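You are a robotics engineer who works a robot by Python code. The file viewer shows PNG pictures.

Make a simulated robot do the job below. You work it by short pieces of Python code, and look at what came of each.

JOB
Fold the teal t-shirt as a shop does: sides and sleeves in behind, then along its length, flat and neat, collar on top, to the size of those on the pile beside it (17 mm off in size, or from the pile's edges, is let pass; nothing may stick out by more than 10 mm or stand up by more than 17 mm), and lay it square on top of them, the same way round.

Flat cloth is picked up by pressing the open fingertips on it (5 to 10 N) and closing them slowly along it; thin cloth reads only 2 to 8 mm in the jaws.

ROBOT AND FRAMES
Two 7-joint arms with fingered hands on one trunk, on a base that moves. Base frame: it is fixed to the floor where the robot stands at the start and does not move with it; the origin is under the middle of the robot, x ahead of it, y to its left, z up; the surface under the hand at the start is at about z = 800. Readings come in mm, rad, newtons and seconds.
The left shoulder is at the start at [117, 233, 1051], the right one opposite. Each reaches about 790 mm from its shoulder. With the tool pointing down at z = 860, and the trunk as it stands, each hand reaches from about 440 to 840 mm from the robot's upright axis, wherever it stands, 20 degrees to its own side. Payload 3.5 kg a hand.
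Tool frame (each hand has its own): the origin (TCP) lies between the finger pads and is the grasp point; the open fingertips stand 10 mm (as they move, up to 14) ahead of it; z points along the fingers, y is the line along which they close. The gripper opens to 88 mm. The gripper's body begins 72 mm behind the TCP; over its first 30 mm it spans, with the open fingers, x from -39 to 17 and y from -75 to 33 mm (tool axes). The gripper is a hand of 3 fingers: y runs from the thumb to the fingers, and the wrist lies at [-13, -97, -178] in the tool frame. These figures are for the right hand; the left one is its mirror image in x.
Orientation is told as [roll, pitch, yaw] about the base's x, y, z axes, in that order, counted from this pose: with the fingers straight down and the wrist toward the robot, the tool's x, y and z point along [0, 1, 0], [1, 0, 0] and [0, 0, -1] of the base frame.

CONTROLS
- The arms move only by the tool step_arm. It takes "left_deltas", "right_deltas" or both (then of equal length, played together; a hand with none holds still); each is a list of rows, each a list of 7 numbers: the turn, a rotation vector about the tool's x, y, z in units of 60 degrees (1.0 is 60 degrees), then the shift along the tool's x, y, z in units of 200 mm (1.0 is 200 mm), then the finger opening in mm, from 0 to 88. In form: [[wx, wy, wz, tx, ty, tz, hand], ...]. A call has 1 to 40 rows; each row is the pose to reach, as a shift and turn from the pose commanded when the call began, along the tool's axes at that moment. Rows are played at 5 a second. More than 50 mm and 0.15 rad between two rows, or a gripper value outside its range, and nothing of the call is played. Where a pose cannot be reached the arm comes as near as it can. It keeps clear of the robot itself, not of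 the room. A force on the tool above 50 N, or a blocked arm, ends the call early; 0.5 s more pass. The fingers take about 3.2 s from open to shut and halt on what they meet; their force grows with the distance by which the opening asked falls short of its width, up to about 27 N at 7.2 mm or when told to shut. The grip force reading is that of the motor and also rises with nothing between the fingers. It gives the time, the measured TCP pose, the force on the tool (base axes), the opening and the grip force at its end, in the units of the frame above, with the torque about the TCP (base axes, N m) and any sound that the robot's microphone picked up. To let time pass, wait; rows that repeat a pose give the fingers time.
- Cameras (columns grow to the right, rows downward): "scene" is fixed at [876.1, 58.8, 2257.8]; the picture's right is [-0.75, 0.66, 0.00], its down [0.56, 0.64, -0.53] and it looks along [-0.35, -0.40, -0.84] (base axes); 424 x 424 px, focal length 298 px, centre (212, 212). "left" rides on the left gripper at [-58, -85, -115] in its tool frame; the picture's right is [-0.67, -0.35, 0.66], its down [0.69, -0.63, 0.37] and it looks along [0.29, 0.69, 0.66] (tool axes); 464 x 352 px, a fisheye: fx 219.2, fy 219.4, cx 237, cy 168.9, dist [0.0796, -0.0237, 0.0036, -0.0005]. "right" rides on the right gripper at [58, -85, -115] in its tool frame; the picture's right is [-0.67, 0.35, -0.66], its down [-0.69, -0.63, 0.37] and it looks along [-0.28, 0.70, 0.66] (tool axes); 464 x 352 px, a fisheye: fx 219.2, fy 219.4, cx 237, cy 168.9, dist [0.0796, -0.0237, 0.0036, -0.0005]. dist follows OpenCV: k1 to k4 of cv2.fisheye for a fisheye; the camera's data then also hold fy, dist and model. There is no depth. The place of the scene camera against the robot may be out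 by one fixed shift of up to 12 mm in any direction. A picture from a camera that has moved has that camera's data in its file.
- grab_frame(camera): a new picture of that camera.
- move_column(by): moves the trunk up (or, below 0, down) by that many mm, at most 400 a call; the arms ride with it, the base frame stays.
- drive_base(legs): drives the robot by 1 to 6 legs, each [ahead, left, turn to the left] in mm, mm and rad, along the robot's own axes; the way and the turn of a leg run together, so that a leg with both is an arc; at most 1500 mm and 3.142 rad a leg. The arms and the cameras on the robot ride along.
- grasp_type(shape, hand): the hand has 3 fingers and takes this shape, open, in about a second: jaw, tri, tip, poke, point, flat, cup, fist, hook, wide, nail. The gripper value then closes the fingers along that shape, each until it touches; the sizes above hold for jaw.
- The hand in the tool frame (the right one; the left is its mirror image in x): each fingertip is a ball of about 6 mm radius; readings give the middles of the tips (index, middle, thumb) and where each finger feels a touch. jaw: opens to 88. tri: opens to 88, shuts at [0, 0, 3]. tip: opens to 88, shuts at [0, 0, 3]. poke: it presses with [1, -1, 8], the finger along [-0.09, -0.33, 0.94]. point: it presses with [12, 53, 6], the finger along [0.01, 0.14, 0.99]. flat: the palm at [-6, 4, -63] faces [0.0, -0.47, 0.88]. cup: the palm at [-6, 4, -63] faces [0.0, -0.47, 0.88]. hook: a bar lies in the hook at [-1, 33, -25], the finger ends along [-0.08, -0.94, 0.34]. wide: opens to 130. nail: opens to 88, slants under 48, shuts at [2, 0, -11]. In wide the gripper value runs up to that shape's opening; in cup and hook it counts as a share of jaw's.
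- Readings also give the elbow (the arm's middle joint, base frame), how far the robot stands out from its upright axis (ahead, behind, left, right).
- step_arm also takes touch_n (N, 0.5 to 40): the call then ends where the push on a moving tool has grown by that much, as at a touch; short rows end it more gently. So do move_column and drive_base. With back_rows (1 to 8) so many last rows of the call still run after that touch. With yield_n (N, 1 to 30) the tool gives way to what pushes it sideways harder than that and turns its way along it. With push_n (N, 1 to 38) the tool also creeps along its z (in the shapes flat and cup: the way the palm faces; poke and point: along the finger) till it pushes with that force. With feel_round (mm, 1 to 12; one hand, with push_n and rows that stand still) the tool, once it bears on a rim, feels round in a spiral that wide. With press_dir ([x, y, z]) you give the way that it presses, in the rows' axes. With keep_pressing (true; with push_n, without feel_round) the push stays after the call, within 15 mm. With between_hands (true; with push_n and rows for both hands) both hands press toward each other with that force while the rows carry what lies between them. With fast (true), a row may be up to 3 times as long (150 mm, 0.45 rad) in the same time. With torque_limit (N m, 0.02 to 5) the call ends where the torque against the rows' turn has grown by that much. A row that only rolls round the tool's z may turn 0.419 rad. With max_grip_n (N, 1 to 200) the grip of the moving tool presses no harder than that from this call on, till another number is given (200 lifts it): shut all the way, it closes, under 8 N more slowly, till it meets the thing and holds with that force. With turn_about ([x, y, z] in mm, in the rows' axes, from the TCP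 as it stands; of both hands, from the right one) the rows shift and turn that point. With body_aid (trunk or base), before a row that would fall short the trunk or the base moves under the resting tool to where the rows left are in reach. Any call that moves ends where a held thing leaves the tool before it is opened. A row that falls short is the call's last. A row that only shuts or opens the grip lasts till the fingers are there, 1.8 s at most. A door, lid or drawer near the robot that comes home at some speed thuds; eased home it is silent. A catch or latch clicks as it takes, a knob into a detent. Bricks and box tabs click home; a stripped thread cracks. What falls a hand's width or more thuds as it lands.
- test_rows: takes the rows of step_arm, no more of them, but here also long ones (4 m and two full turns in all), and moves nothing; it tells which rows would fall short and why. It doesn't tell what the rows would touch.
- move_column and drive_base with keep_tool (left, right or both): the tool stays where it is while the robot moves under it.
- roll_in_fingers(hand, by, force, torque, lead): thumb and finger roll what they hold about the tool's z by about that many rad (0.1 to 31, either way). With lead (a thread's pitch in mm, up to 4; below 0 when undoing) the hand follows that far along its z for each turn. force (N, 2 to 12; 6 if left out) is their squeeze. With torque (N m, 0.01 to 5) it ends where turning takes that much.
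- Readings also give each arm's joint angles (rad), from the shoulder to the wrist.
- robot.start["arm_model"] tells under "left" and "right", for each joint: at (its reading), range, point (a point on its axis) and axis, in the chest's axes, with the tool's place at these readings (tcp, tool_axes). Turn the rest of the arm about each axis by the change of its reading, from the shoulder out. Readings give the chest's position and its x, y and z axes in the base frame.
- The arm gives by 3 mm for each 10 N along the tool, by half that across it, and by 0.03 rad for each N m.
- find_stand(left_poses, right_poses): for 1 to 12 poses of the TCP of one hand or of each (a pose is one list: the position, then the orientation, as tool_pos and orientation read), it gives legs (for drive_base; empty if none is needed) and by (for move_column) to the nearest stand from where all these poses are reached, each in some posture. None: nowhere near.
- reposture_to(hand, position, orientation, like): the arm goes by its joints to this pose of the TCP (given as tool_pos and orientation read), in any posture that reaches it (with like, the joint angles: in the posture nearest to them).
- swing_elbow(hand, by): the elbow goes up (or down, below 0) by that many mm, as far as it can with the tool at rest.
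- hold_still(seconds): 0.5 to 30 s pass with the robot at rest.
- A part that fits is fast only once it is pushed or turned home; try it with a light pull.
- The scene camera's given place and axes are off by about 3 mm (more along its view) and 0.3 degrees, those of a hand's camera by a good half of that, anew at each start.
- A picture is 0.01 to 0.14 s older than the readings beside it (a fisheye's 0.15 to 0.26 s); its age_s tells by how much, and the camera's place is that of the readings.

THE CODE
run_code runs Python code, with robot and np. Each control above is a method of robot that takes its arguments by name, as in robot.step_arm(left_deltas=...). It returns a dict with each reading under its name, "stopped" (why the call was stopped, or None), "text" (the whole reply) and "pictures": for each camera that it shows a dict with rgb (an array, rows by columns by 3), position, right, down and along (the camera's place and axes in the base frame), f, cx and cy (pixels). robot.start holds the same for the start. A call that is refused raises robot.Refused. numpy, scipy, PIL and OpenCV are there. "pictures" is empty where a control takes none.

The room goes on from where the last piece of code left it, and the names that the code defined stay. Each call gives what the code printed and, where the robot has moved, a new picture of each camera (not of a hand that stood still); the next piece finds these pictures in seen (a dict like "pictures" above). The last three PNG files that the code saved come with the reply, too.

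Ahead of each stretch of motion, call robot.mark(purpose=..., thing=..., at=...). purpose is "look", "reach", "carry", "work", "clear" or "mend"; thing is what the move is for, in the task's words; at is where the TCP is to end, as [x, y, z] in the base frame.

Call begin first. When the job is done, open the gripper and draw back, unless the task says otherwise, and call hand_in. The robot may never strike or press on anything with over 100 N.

Request:
begin()

```text
The code runs in /workdir/runs/start0.
time: 0.0
left_tool_pos: [447.6, 277.9, 1124.6]
left_orientation: [-0.002, 0.002, 0.002]
left_force: [0.0, 0.0, 0.0]
left_moment: [0.0, 0.0, 0.0]
left_width: 87.8
left_grasp_force: 0.1
left_shape: jaw
left_fingertips: [[-5.1, 48.6, 1.6], [9.3, 50.1, 3.1], [0.3, -50.4, 0.7]]
left_joint angles: [1.815, 1.658, -0.653, 2.08, 2.438, -2.135, 1.665]
left_elbow: [221.0, 498.0, 1152.0]
right_tool_pos: [513.6, -180.8, 1098.9]
right_orientation: [0.0, 0.002, -0.002]
right_force: [0.0, 0.0, 0.0]
right_moment: [0.0, 0.0, 0.0]
right_width: 87.5
right_grasp_force: 0.1
right_shape: jaw
right_fingertips: [[4.5, 48.5, 1.8], [-9.0, 49.5, 3.2], [0.2, -49.7, 1.0]]
right_joint angles: [2.211, 1.37, -1.236, 1.974, -2.168, 1.881, -2.62]
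right_elbow: [289.0, -439.0, 1194.0]
trunk travel left (down, up): [-129.0, 326.0]
robot x, y, heading: [2.2, -4.2, 0.001]
stands out: [580.0, 240.0, 560.0, 500.0]
chest position: [56.9, 0.4, 1043.1]
chest axes: [[0.9604, -0.0001, -0.2785], [0.0, 1.0, -0.0004], [0.2785, 0.0004, 0.9604]]
at 0 s; pictures: scene, right, left
```

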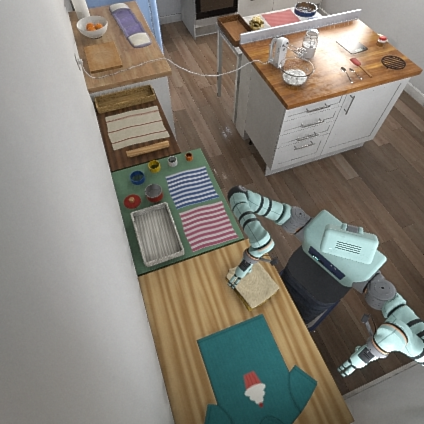

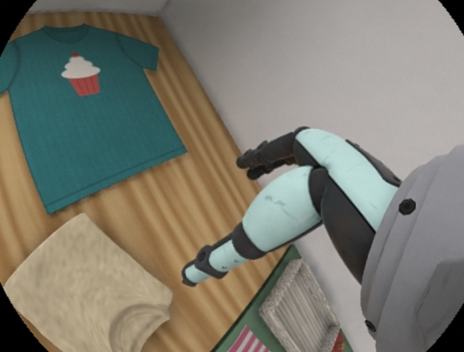

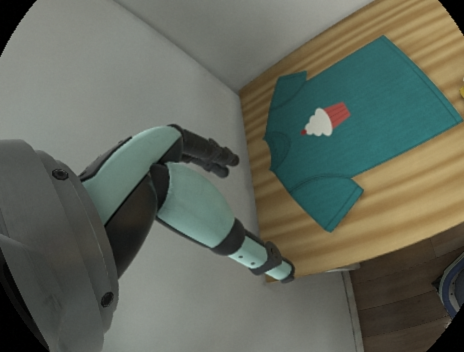

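```python
import numpy as np, cv2
from PIL import Image
st=robot.start
print(st.keys())
for k,p in st['pictures'].items():
    print(k,{a:b for a,b in p.items() if a!='rgb'})
    Image.fromarray(p['rgb']).resize((p['rgb'].shape[1]*3,p['rgb'].shape[0]*3),Image.LANCZOS).save(f'{k}0.png')
print(st['arm_model'])
```

```text
dict_keys(['stopped', 'text', 'time', 'left_tool_pos', 'left_orientation', 'left_force', 'left_moment', 'left_width', 'left_grasp_force', 'left_shape', 'left_fingertips', 'left_joint angles', 'left_elbow', 'right_tool_pos', 'right_orientation', 'right_force', 'right_moment', 'right_width', 'right_grasp_force', 'right_shape', 'right_fingertips', 'right_joint angles', 'right_elbow', 'trunk travel left (down, up)', 'robot x, y, heading', 'stands out', 'chest position', 'chest axes', 'pictures', 'arm_model'])
scene {'position': array([ 876.1,   58.8, 2257.8]), 'right': array([-0.7522,  0.659 ,  0.    ]), 'down': array([ 0.5568,  0.6356, -0.5348]), 'along': array([-0.3524, -0.4023, -0.845 ]), 'f': 298.4, 'cx': 212.0, 'cy': 212.0, 'age_s': 0.07}
right {'position': array([ 428.3, -121.8, 1214.4]), 'right': array([ 0.3482, -0.6703,  0.6554]), 'down': array([-0.6311, -0.6845, -0.365 ]), 'along': array([ 0.6932, -0.2865, -0.6614]), 'f': 219.2, 'cx': 237.0, 'cy': 168.9, 'fy': 219.4, 'dist': array([ 0.0796, -0.0237,  0.0036, -0.0005]), 'model': 'fisheye', 'age_s': 0.253}
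left {'position': array([ 362.5,  221.3, 1239.5]), 'right': array([-0.3486, -0.6714, -0.6541]), 'down': array([-0.6307,  0.6842, -0.3662]), 'along': array([ 0.6933,  0.2848, -0.6619]), 'f': 219.2, 'cx': 237.0, 'cy': 168.9, 'fy': 219.4, 'dist': array([ 0.0796, -0.0237,  0.0036, -0.0005]), 'model': 'fisheye', 'age_s': 0.227}
{'left': {'at': [1.81497, 1.65876, -0.65345, 2.07973, 2.43857, -2.13436, 1.66539], 'range': [[-1.15192, 2.96706], [-0.40143, 2.56563], [-2.56563, 2.56563], [0.03491, 2.51327], [-2.86234, 2.86234], [-2.86234, 2.86234], [-3.00197, 3.00197]], 'point': [[35.8, 172.6, 0.5], [55.1, 232.7, 24.2], [73.4, 315.7, 54.8], [127.2, 498.0, 150.3], [159.1, 443.4, 222.4], [204.7, 289.7, 332.3], [248.8, 289.7, 299.5]], 'axis': [[0.0012, -0.9552, -0.2959], [-0.2452, -0.2871, 0.926], [-0.2028, -0.9188, -0.3386], [0.9018, -0.0405, -0.4303], [-0.2345, 0.7906, -0.5657], [-0.9163, 0.0801, -0.3925], [-0.8018, -0.0004, 0.5975]], 'slides': [False, False, False, False, False, False, False], 'tcp': [347.6, 277.0, 188.9], 'tool_axes': [[-0.0014, 1.0, -0.0012], [0.9598, 0.0017, 0.2808], [0.2808, -0.0008, -0.9598]]}, 'right': {'at': [2.21186, 1.36921, -1.23534, 1.97327, -2.1677, 1.88059, -2.62044], 'range': [[-1.15192, 2.96706], [-0.40143, 2.56563], [-2.56563, 2.56563], [0.03491, 2.51327], [-2.86234, 2.86234], [-2.86234, 2.86234], [-3.00197, 3.00197]], 'point': [[35.9, -173.4, 0.3], [51.7, -231.4, 30.8], [86.4, -299.4, 79.1], [180.6, -439.1, 209.0], [221.4, -369.3, 260.6], [275.3, -194.3, 325.9], [319.4, -194.3, 293.1]], 'axis': [[-0.001, -0.9554, 0.2952], [0.6009, -0.2365, -0.7635], [0.3834, -0.7529, 0.535], [-0.7983, 0.0211, 0.6019], [0.2771, 0.9002, 0.3359], [0.1442, 0.7515, -0.6438], [0.802, -0.0001, -0.5973]], 'slides': [False, False, False, False, False, False, False], 'tcp': [418.2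, -181.6, 182.5], 'tool_axes': [[0.0008, 1.0, 0.0009], [0.9597, -0.0011, 0.281], [0.281, 0.0007, -0.9597]]}}
at 0 s; pictures: scene0.png, right0.png, left0.png
```

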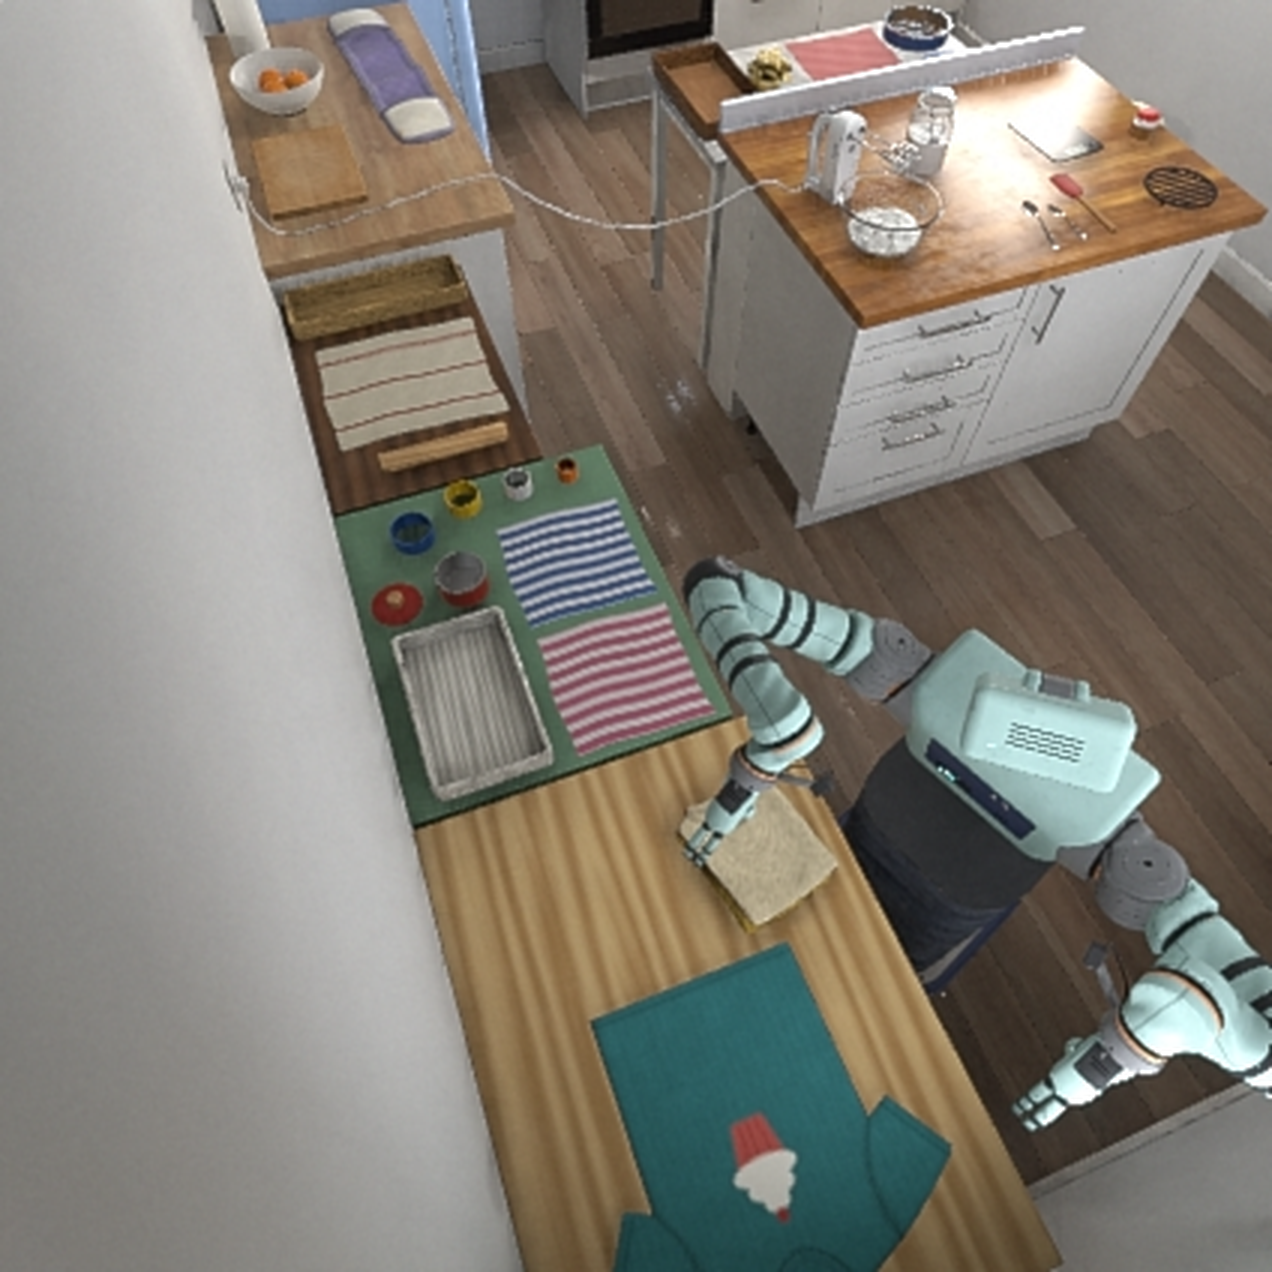

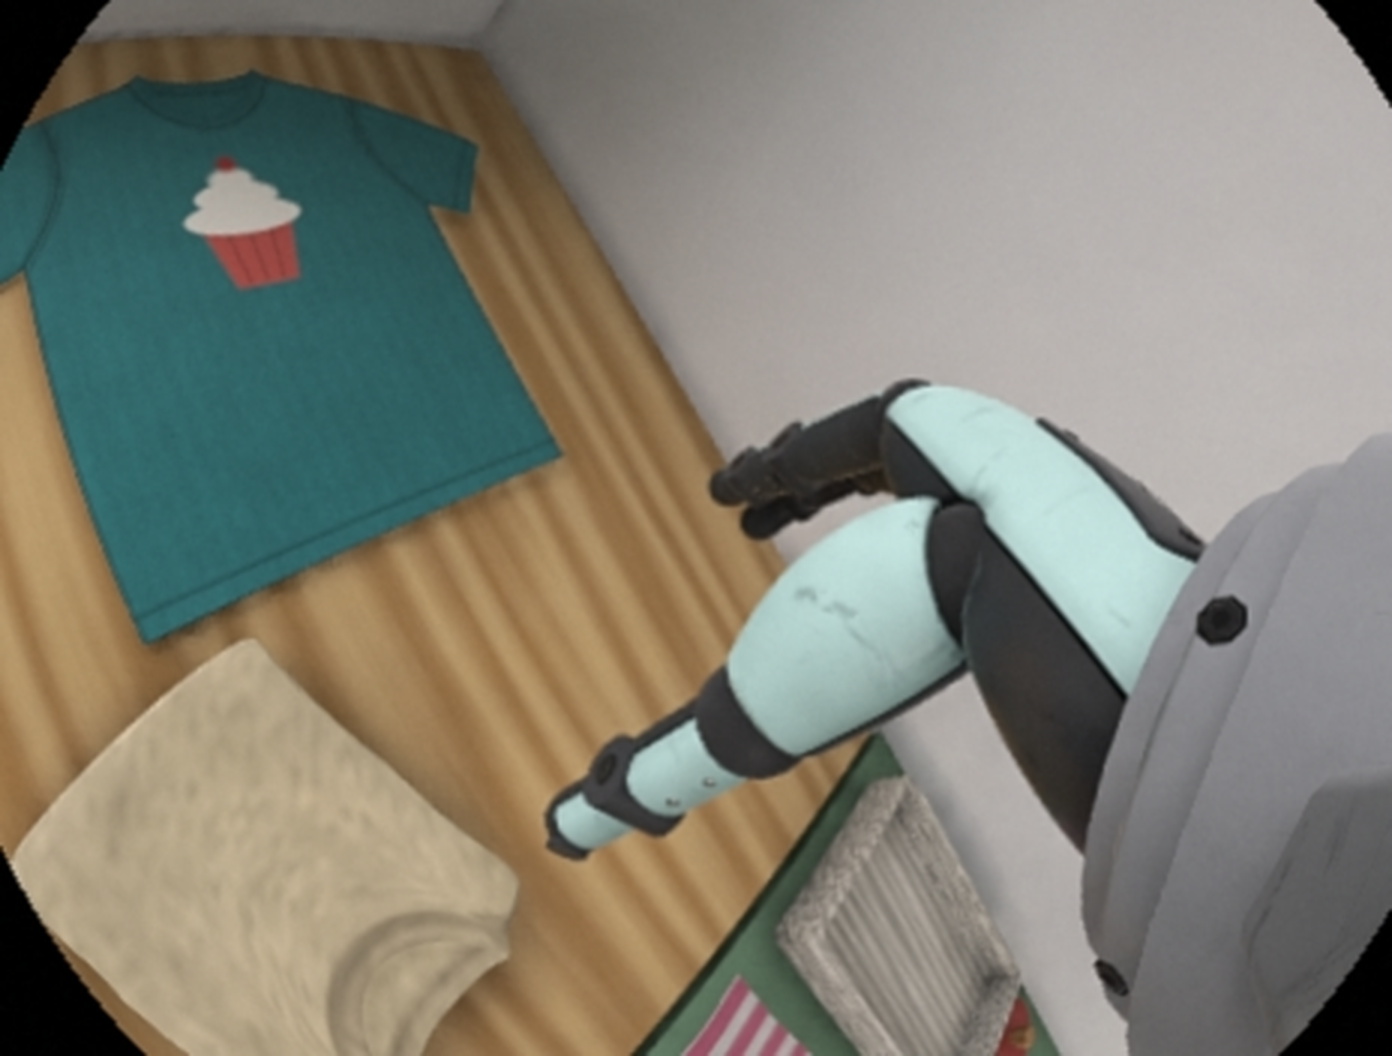

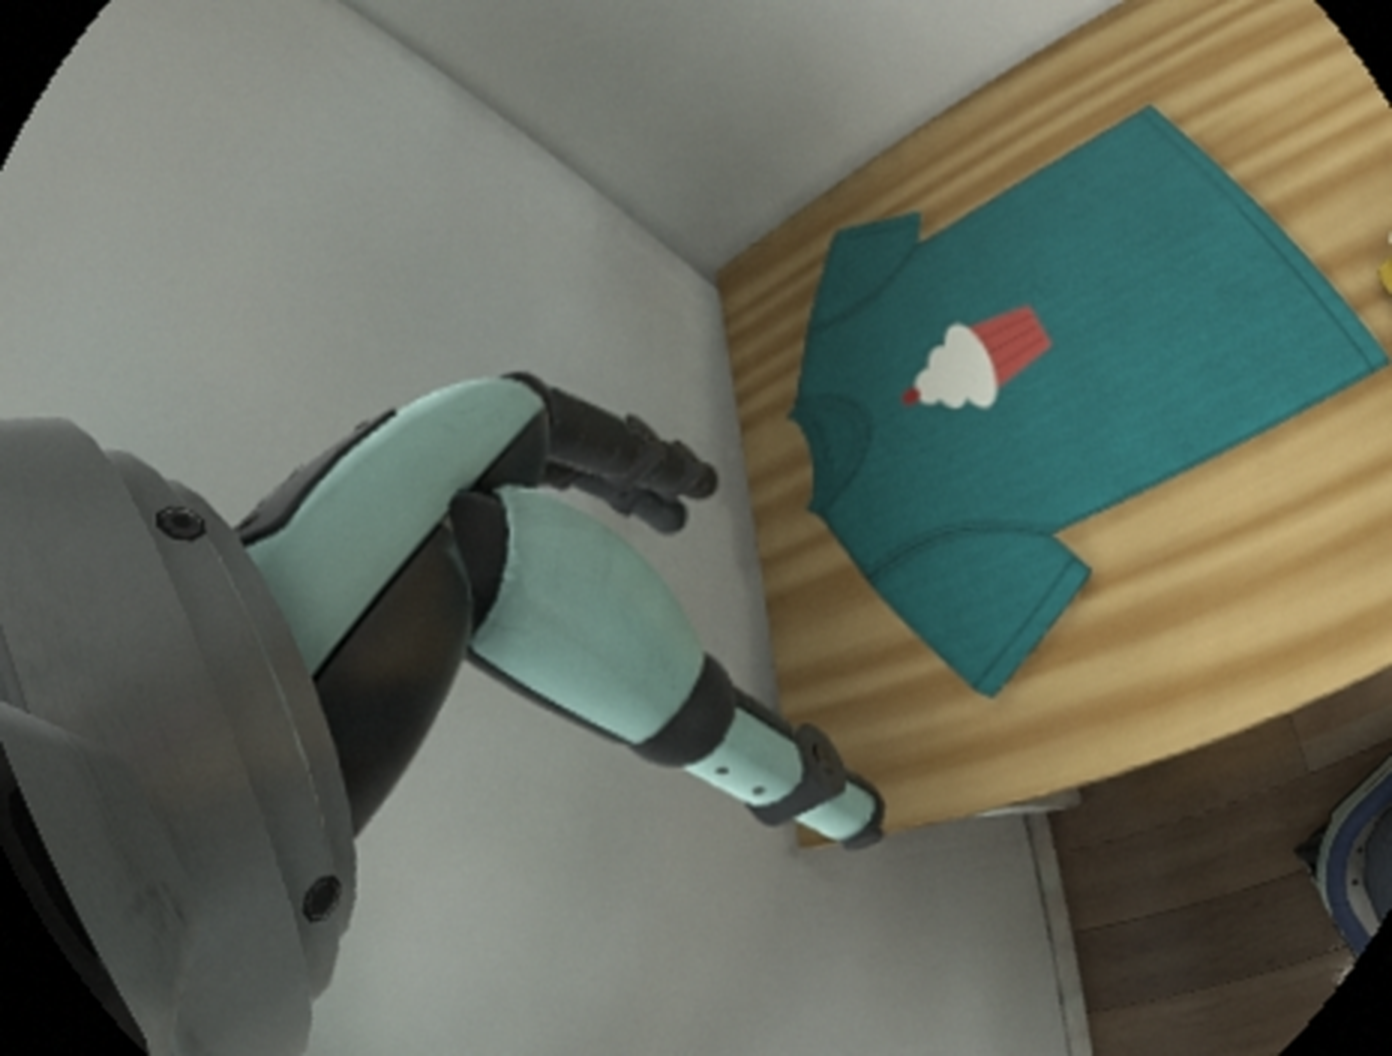

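```python
from PIL import ImageDraw
def proj(p,P):
    P=np.asarray(P,float); d=P-p['position']
    x=d@p['right']; y=d@p['down']; z=d@p['along']
    if p.get('model')=='fisheye':
        r=np.hypot(x,y); th=np.arctan2(r,z); k=p['dist']
        td=th*(1+k[0]*th**2+k[1]*th**4+k[2]*th**6+k[3]*th**8)
        s=td/np.maximum(r,1e-9)
        u=p['cx']+p['f']*x*s; v=p['cy']+p['fy']*y*s
        u=np.where(th>1.5,-1e3,u)
        return np.stack([u,v],-1)
    return np.stack([p['cx']+p['f']*x/z,p['cy']+p['f']*y/z],-1)
def ray(p,u,v):
    if p.get('model')=='fisheye':
        a=(u-p['cx'])/p['f']; b=(v-p['cy'])/p['fy']; td=np.hypot(a,b); k=p['dist']; th=td
        for _ in range(30):
            th=th-(th*(1+k[0]*th**2+k[1]*th**4+k[2]*th**6+k[3]*th**8)-td)/(1+3*k[0]*th**2+5*k[1]*th**4+7*k[2]*th**6+9*k[3]*th**8)
        d=np.sin(th)*(a*p['right']+b*p['down'])/max(td,1e-9)+np.cos(th)*p['along']
    else:
        d=(u-p['cx'])/p['f']*p['right']+(v-p['cy'])/p['f']*p['down']+p['along']
    return d/np.linalg.norm(d)
def hit(p,u,v,z):
    d=ray(p,u,v); return p['position']+d*(z-p['position'][2])/d[2]
def tri(obs):
    A=np.zeros((3,3));b=np.zeros(3)
    for p,u,v in obs:
        d=ray(p,u,v);M=np.eye(3)-np.outer(d,d);A+=M;b+=M@p['position']
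    X=np.linalg.solve(A,b)
    return X,[np.round(proj(p,X)-[u,v],1) for p,u,v in obs]
def ortho(p,z,x0=200,x1=1250,y0=-550,y1=750,s=1.0,grid=100):
    # up = +x, left=+y
    xs=np.arange(x1,x0,-1/s); ys=np.arange(y1,y0,-1/s)
    X,Y=np.meshgrid(xs,ys,indexing='ij')
    uv=proj(p,np.stack([X,Y,np.full_like(X,z)],-1)).astype(np.float32)
    im=cv2.remap(p['rgb'],uv[...,0]-0.0,uv[...,1]-0.0,cv2.INTER_CUBIC)
    I=Image.fromarray(im);D=ImageDraw.Draw(I,'RGBA')
    if grid:
        for x in range(int(np.ceil(x0/grid))*grid,x1,grid):
            D.line([(0,(x1-x)*s),(I.width,(x1-x)*s)],fill=(255,255,255,70));D.text((2,(x1-x)*s),str(x),fill=(255,255,0))
        for y in range(int(np.ceil(y0/grid))*grid,y1,grid):
            D.line([((y1-y)*s,0),((y1-y)*s,I.height)],fill=(255,255,255,70));D.text(((y1-y)*s+2,2),str(y),fill=(255,255,0))
    return I
P0=st['pictures']
for k in P0: ortho(P0[k],800).save(f'o_{k}.png')
S,R,L=P0['scene'],P0['right'],P0['left']
def q(p,u,v): return (p,(u+.5)/3-.5,(v+.5)/3-.5)
for n,o in {'hem far':[q(S,592,1022),q(R,563,456),q(L,1151,104)],'hem near':[q(S,788,943),q(R,146,644),q(L,1390,362)],'cherry':[q(S,783,1215),q(R,225,163),q(L,911,397)],'far sl low':[q(S,623,1214),q(R,469,212),q(L,920,213)],'neck far':[q(R,253,71),q(L,789,413)],'neck near':[q(R,136,75),q(L,808,509)]}.items():
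    print(n,tri(o))
```

```text
hem far (array([ 773.27753019, -161.96623178,  808.56169967]), [array([-0.1, -0.7]), array([ 0.2, -0.3]), array([-0.5,  0.6])])
hem near (array([467.8635765 , -46.82757758, 806.54539101]), [array([-0.2, -0.3]), array([-0.4, -0.2]), array([-0.3,  0.2])])
cherry (array([735.3777193 , 198.60354287, 808.01863776]), [array([-0.2, -0.2]), array([-0. , -0.1]), array([-0.1,  0.2])])
far sl low (array([897.75236221,  53.71713017, 808.57144949]), [array([-0.1, -0.5]), array([ 0.1, -0.1]), array([-0.3,  0.4])])
neck far (array([826.43013724, 287.55674196, 809.31177635]), [array([ 0.4, -0.5]), array([0.5, 0.4])])
neck near (array([727.02584166, 328.01183543, 807.97837249]), [array([0., 0.]), array([ 0., -0.])])
at 0 s; pictures: o_scene.png, o_right.png, o_left.png
```

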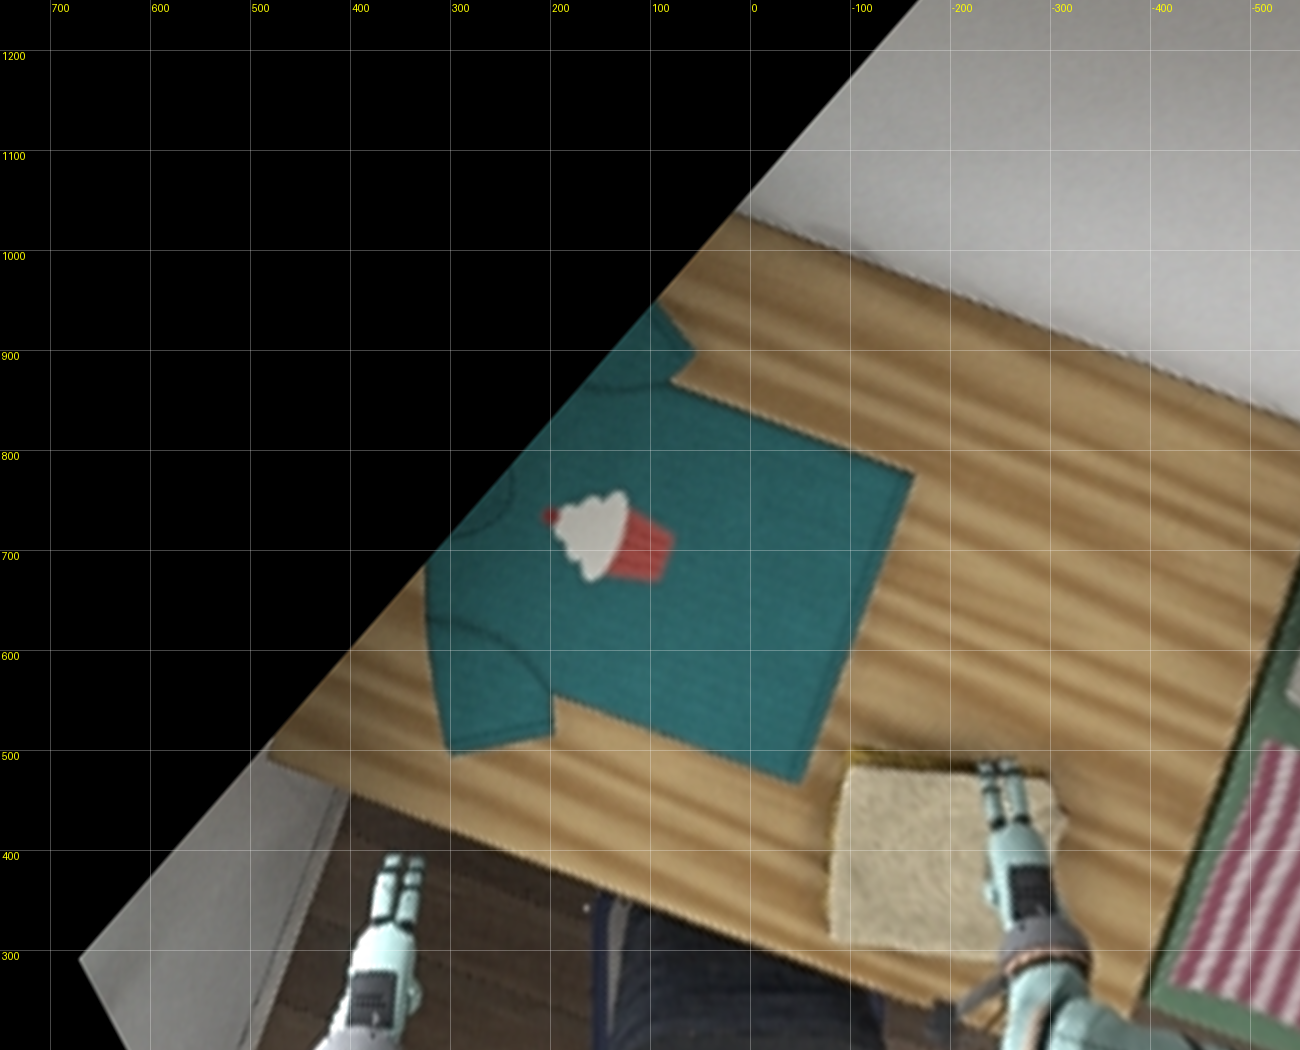

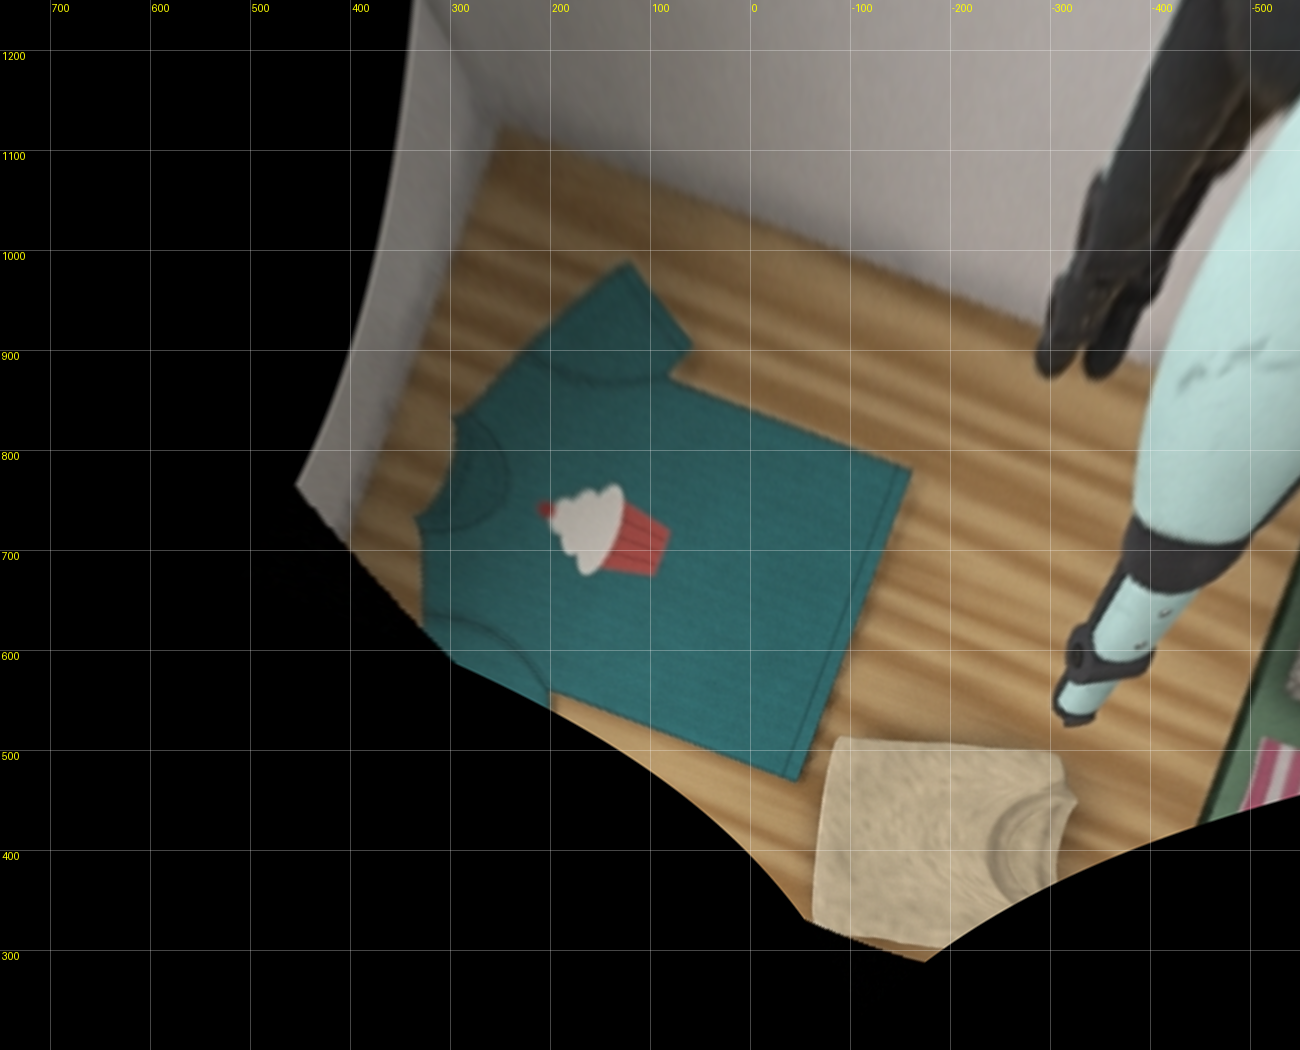

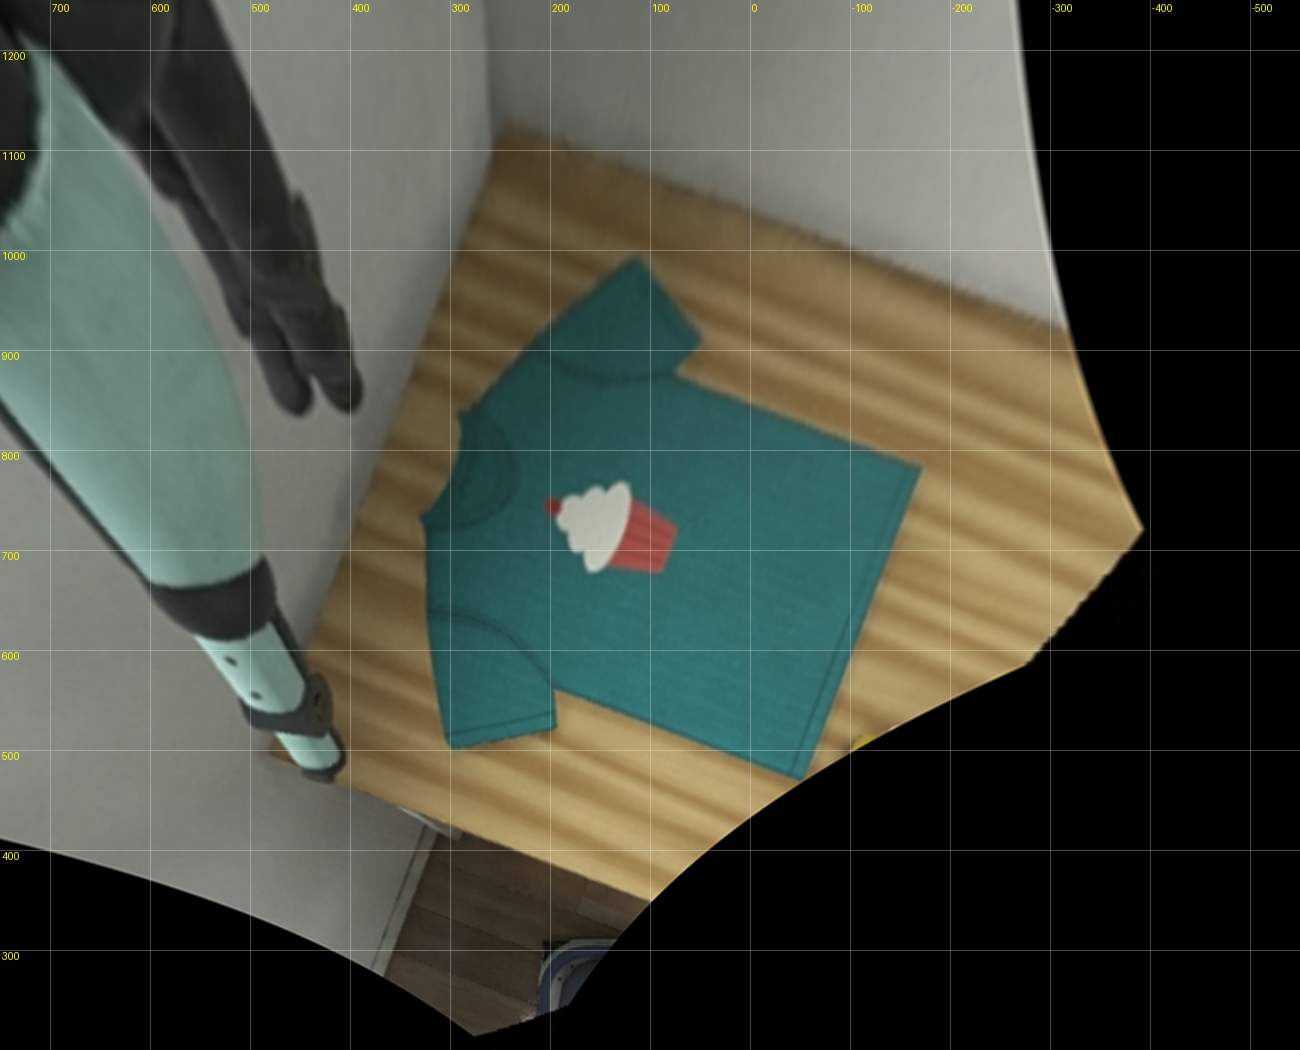

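```python
def crop(p,u0,v0,u1,v1,k=8,step=10):
    im=p['rgb'][v0:v1,u0:u1]
    I=Image.fromarray(im).resize(((u1-u0)*k,(v1-v0)*k),Image.BICUBIC);D=ImageDraw.Draw(I,'RGBA')
    for u in range(int(np.ceil(u0/step))*step,u1,step):
        x=(u-u0+.5)*k;D.line([(x,0),(x,8)],fill=(255,0,0,255));D.text((x+2,8),str(u),fill=(255,255,0))
    for v in range(int(np.ceil(v0/step))*step,v1,step):
        y=(v-v0+.5)*k;D.line([(0,y),(8,y)],fill=(255,0,0,255));D.text((10,y-5),str(v),fill=(255,255,0))
    return I
crop(S,210,240,300,330,12).save('a.png')
crop(R,0,195,200,352,6).save('b.png')
crop(S,230,180,424,424,5).save('c.png')
r=robot.test_rows(left_deltas=[[0,0,0,0,1.5,1.0,40]])
print(r)
print(robot.find_stand(left_poses=[[854,264,812,0,0,-0.35]],right_poses=[[710,-125,812,0,0,-0.35]]))
```

```text
{'stopped': None, 'text': 'every row is in reach\nleft fingertips at the last pose, as now bent (base frame): [[795.0, 273.0, 924.0], [796.0, 287.0, 923.0], [696.0, 278.0, 925.0]]', 'every row is in reach': '', 'left fingertips at the last pose, as now bent (base frame)': [[795.0, 273.0, 924.0], [796.0, 287.0, 923.0], [696.0, 278.0, 925.0]], 'pictures': {}}
{'stopped': None, 'text': 'legs: [[150.0, 0.0, 0.0], [0.0, 0.0, -0.262]]\nby: 0.0', 'legs': [[150.0, 0.0, 0.0], [0.0, 0.0, -0.262]], 'by': 0.0, 'pictures': {}}
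at 0 s; pictures: scene, a.png, b.png, c.png
```

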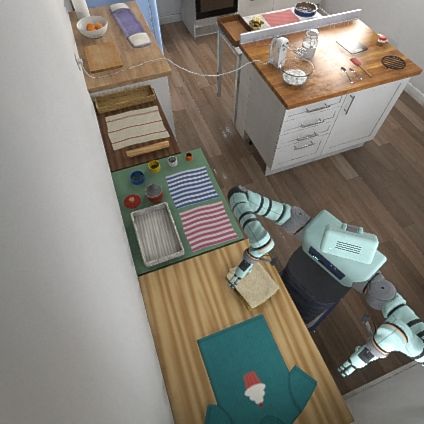

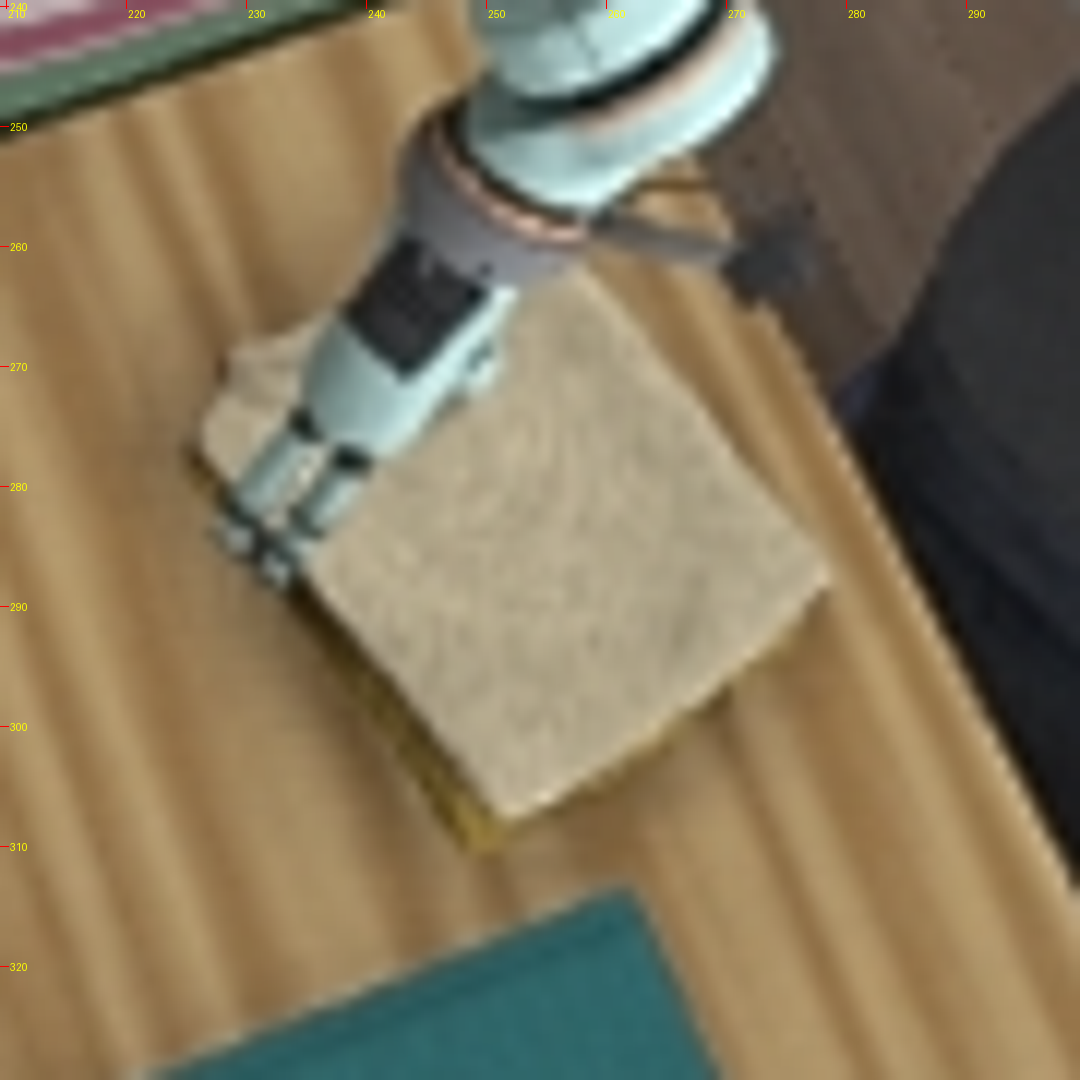

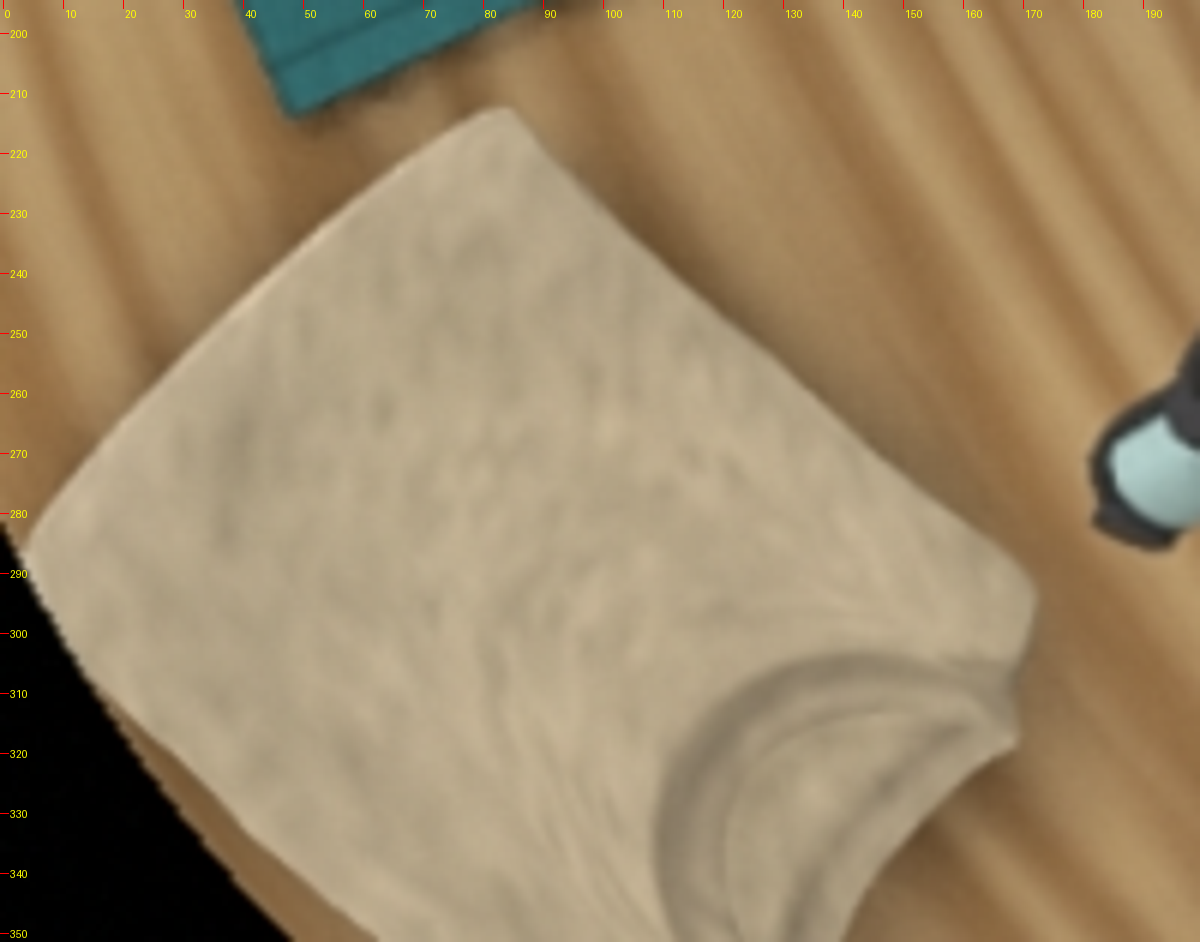

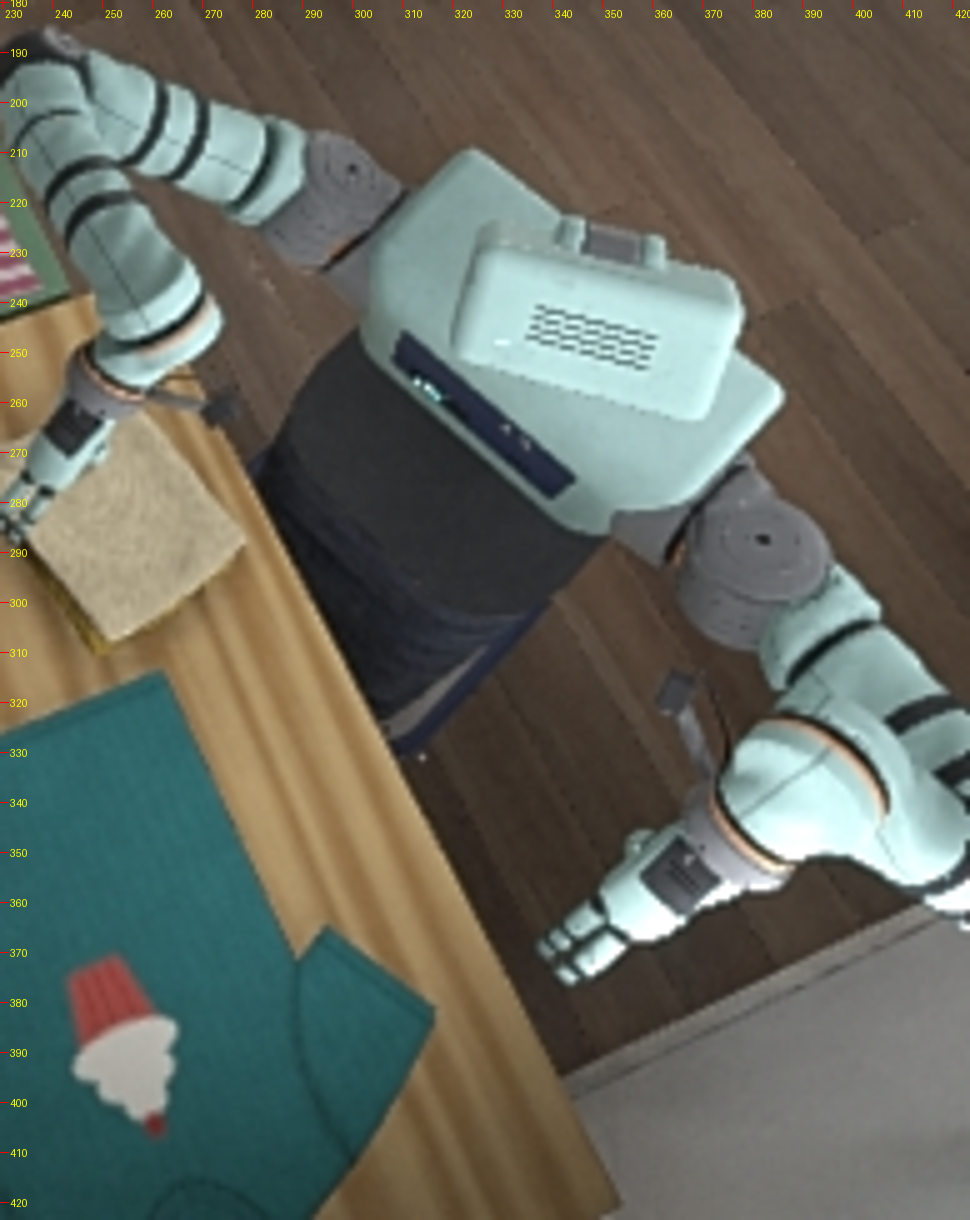

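```python
for n,o in {'pile far-left':[(S,251.7,308),(R,83,211.5)],'pile near-left':[(S,278.7,287.3),(R,2.5,287)],'pile far sh':[(S,226,276),(R,172.5,293.5)],'pile neck':[(S,228.3,268.7),(R,169,319)],
 'table corner FL':[q(R,481,50),q(L,716,276)],'table corner NL':[q(S,1062,1265),q(L,797,849)],'table FR':[q(S,413,828),q(R,876,735)]}.items():
    print(n,tri(o))
ortho(R,838,280,560,-360,-40,3,50).save('a.png')
ortho(S,838,280,560,-360,-40,3,50).save('b.png')
# robot base on floor
for uv in [(309,330),(339,299),(342,395),(416,361),(343,399)]:
    print(uv,hit(S,*uv,0).round(),hit(S,*uv,100).round(),hit(S,*uv,250).round())
crop(L,250,200,464,352,5).save('c.png')
```

```text
pile far-left (array([501.04383307, -92.22924227, 862.42125268]), [array([0., 0.]), array([0., 0.])])
pile near-left (array([347.47853386, -74.27451741, 889.64598938]), [array([-0.4,  0.1]), array([-1.5,  0.5])])
pile far sh (array([ 484.78465777, -283.78737465,  856.91255606]), [array([0. , 0.1]), array([0.2, 0.3])])
pile neck (array([ 445.5874129 , -308.40035159,  839.8180665 ]), [array([0. , 0.1]), array([0.2, 0.3])])
table corner FL (array([1128.26964482,  247.74960473,  798.61312484]), [array([-0.4,  0.4]), array([-0.4, -0.4])])
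table corner NL (array([495.51006364, 484.14061196, 801.2506389 ]), [array([-0., -0.]), array([-0. ,  0.1])])
table FR (array([ 805.90119488, -602.15643462,  791.96144211]), [array([-0. , -0.3]), array([-0.3, -0.4])])
(309, 330) [ 71. 194.   0.] [107. 188. 100.] [160. 179. 250.]
(339, 299) [-275.  202.    0.] [-224.  196.  100.] [-147.  186.  250.]
(342, 395) [224. 587.   0.] [253. 564. 100.] [296. 529. 250.]
(416, 361) [-319.  801.    0.] [-266.  768.  100.] [-187.  719.  250.]
(343, 399) [238. 605.   0.] [266. 580. 100.] [308. 544. 250.]
at 0 s; pictures: a.png, b.png, c.png
```

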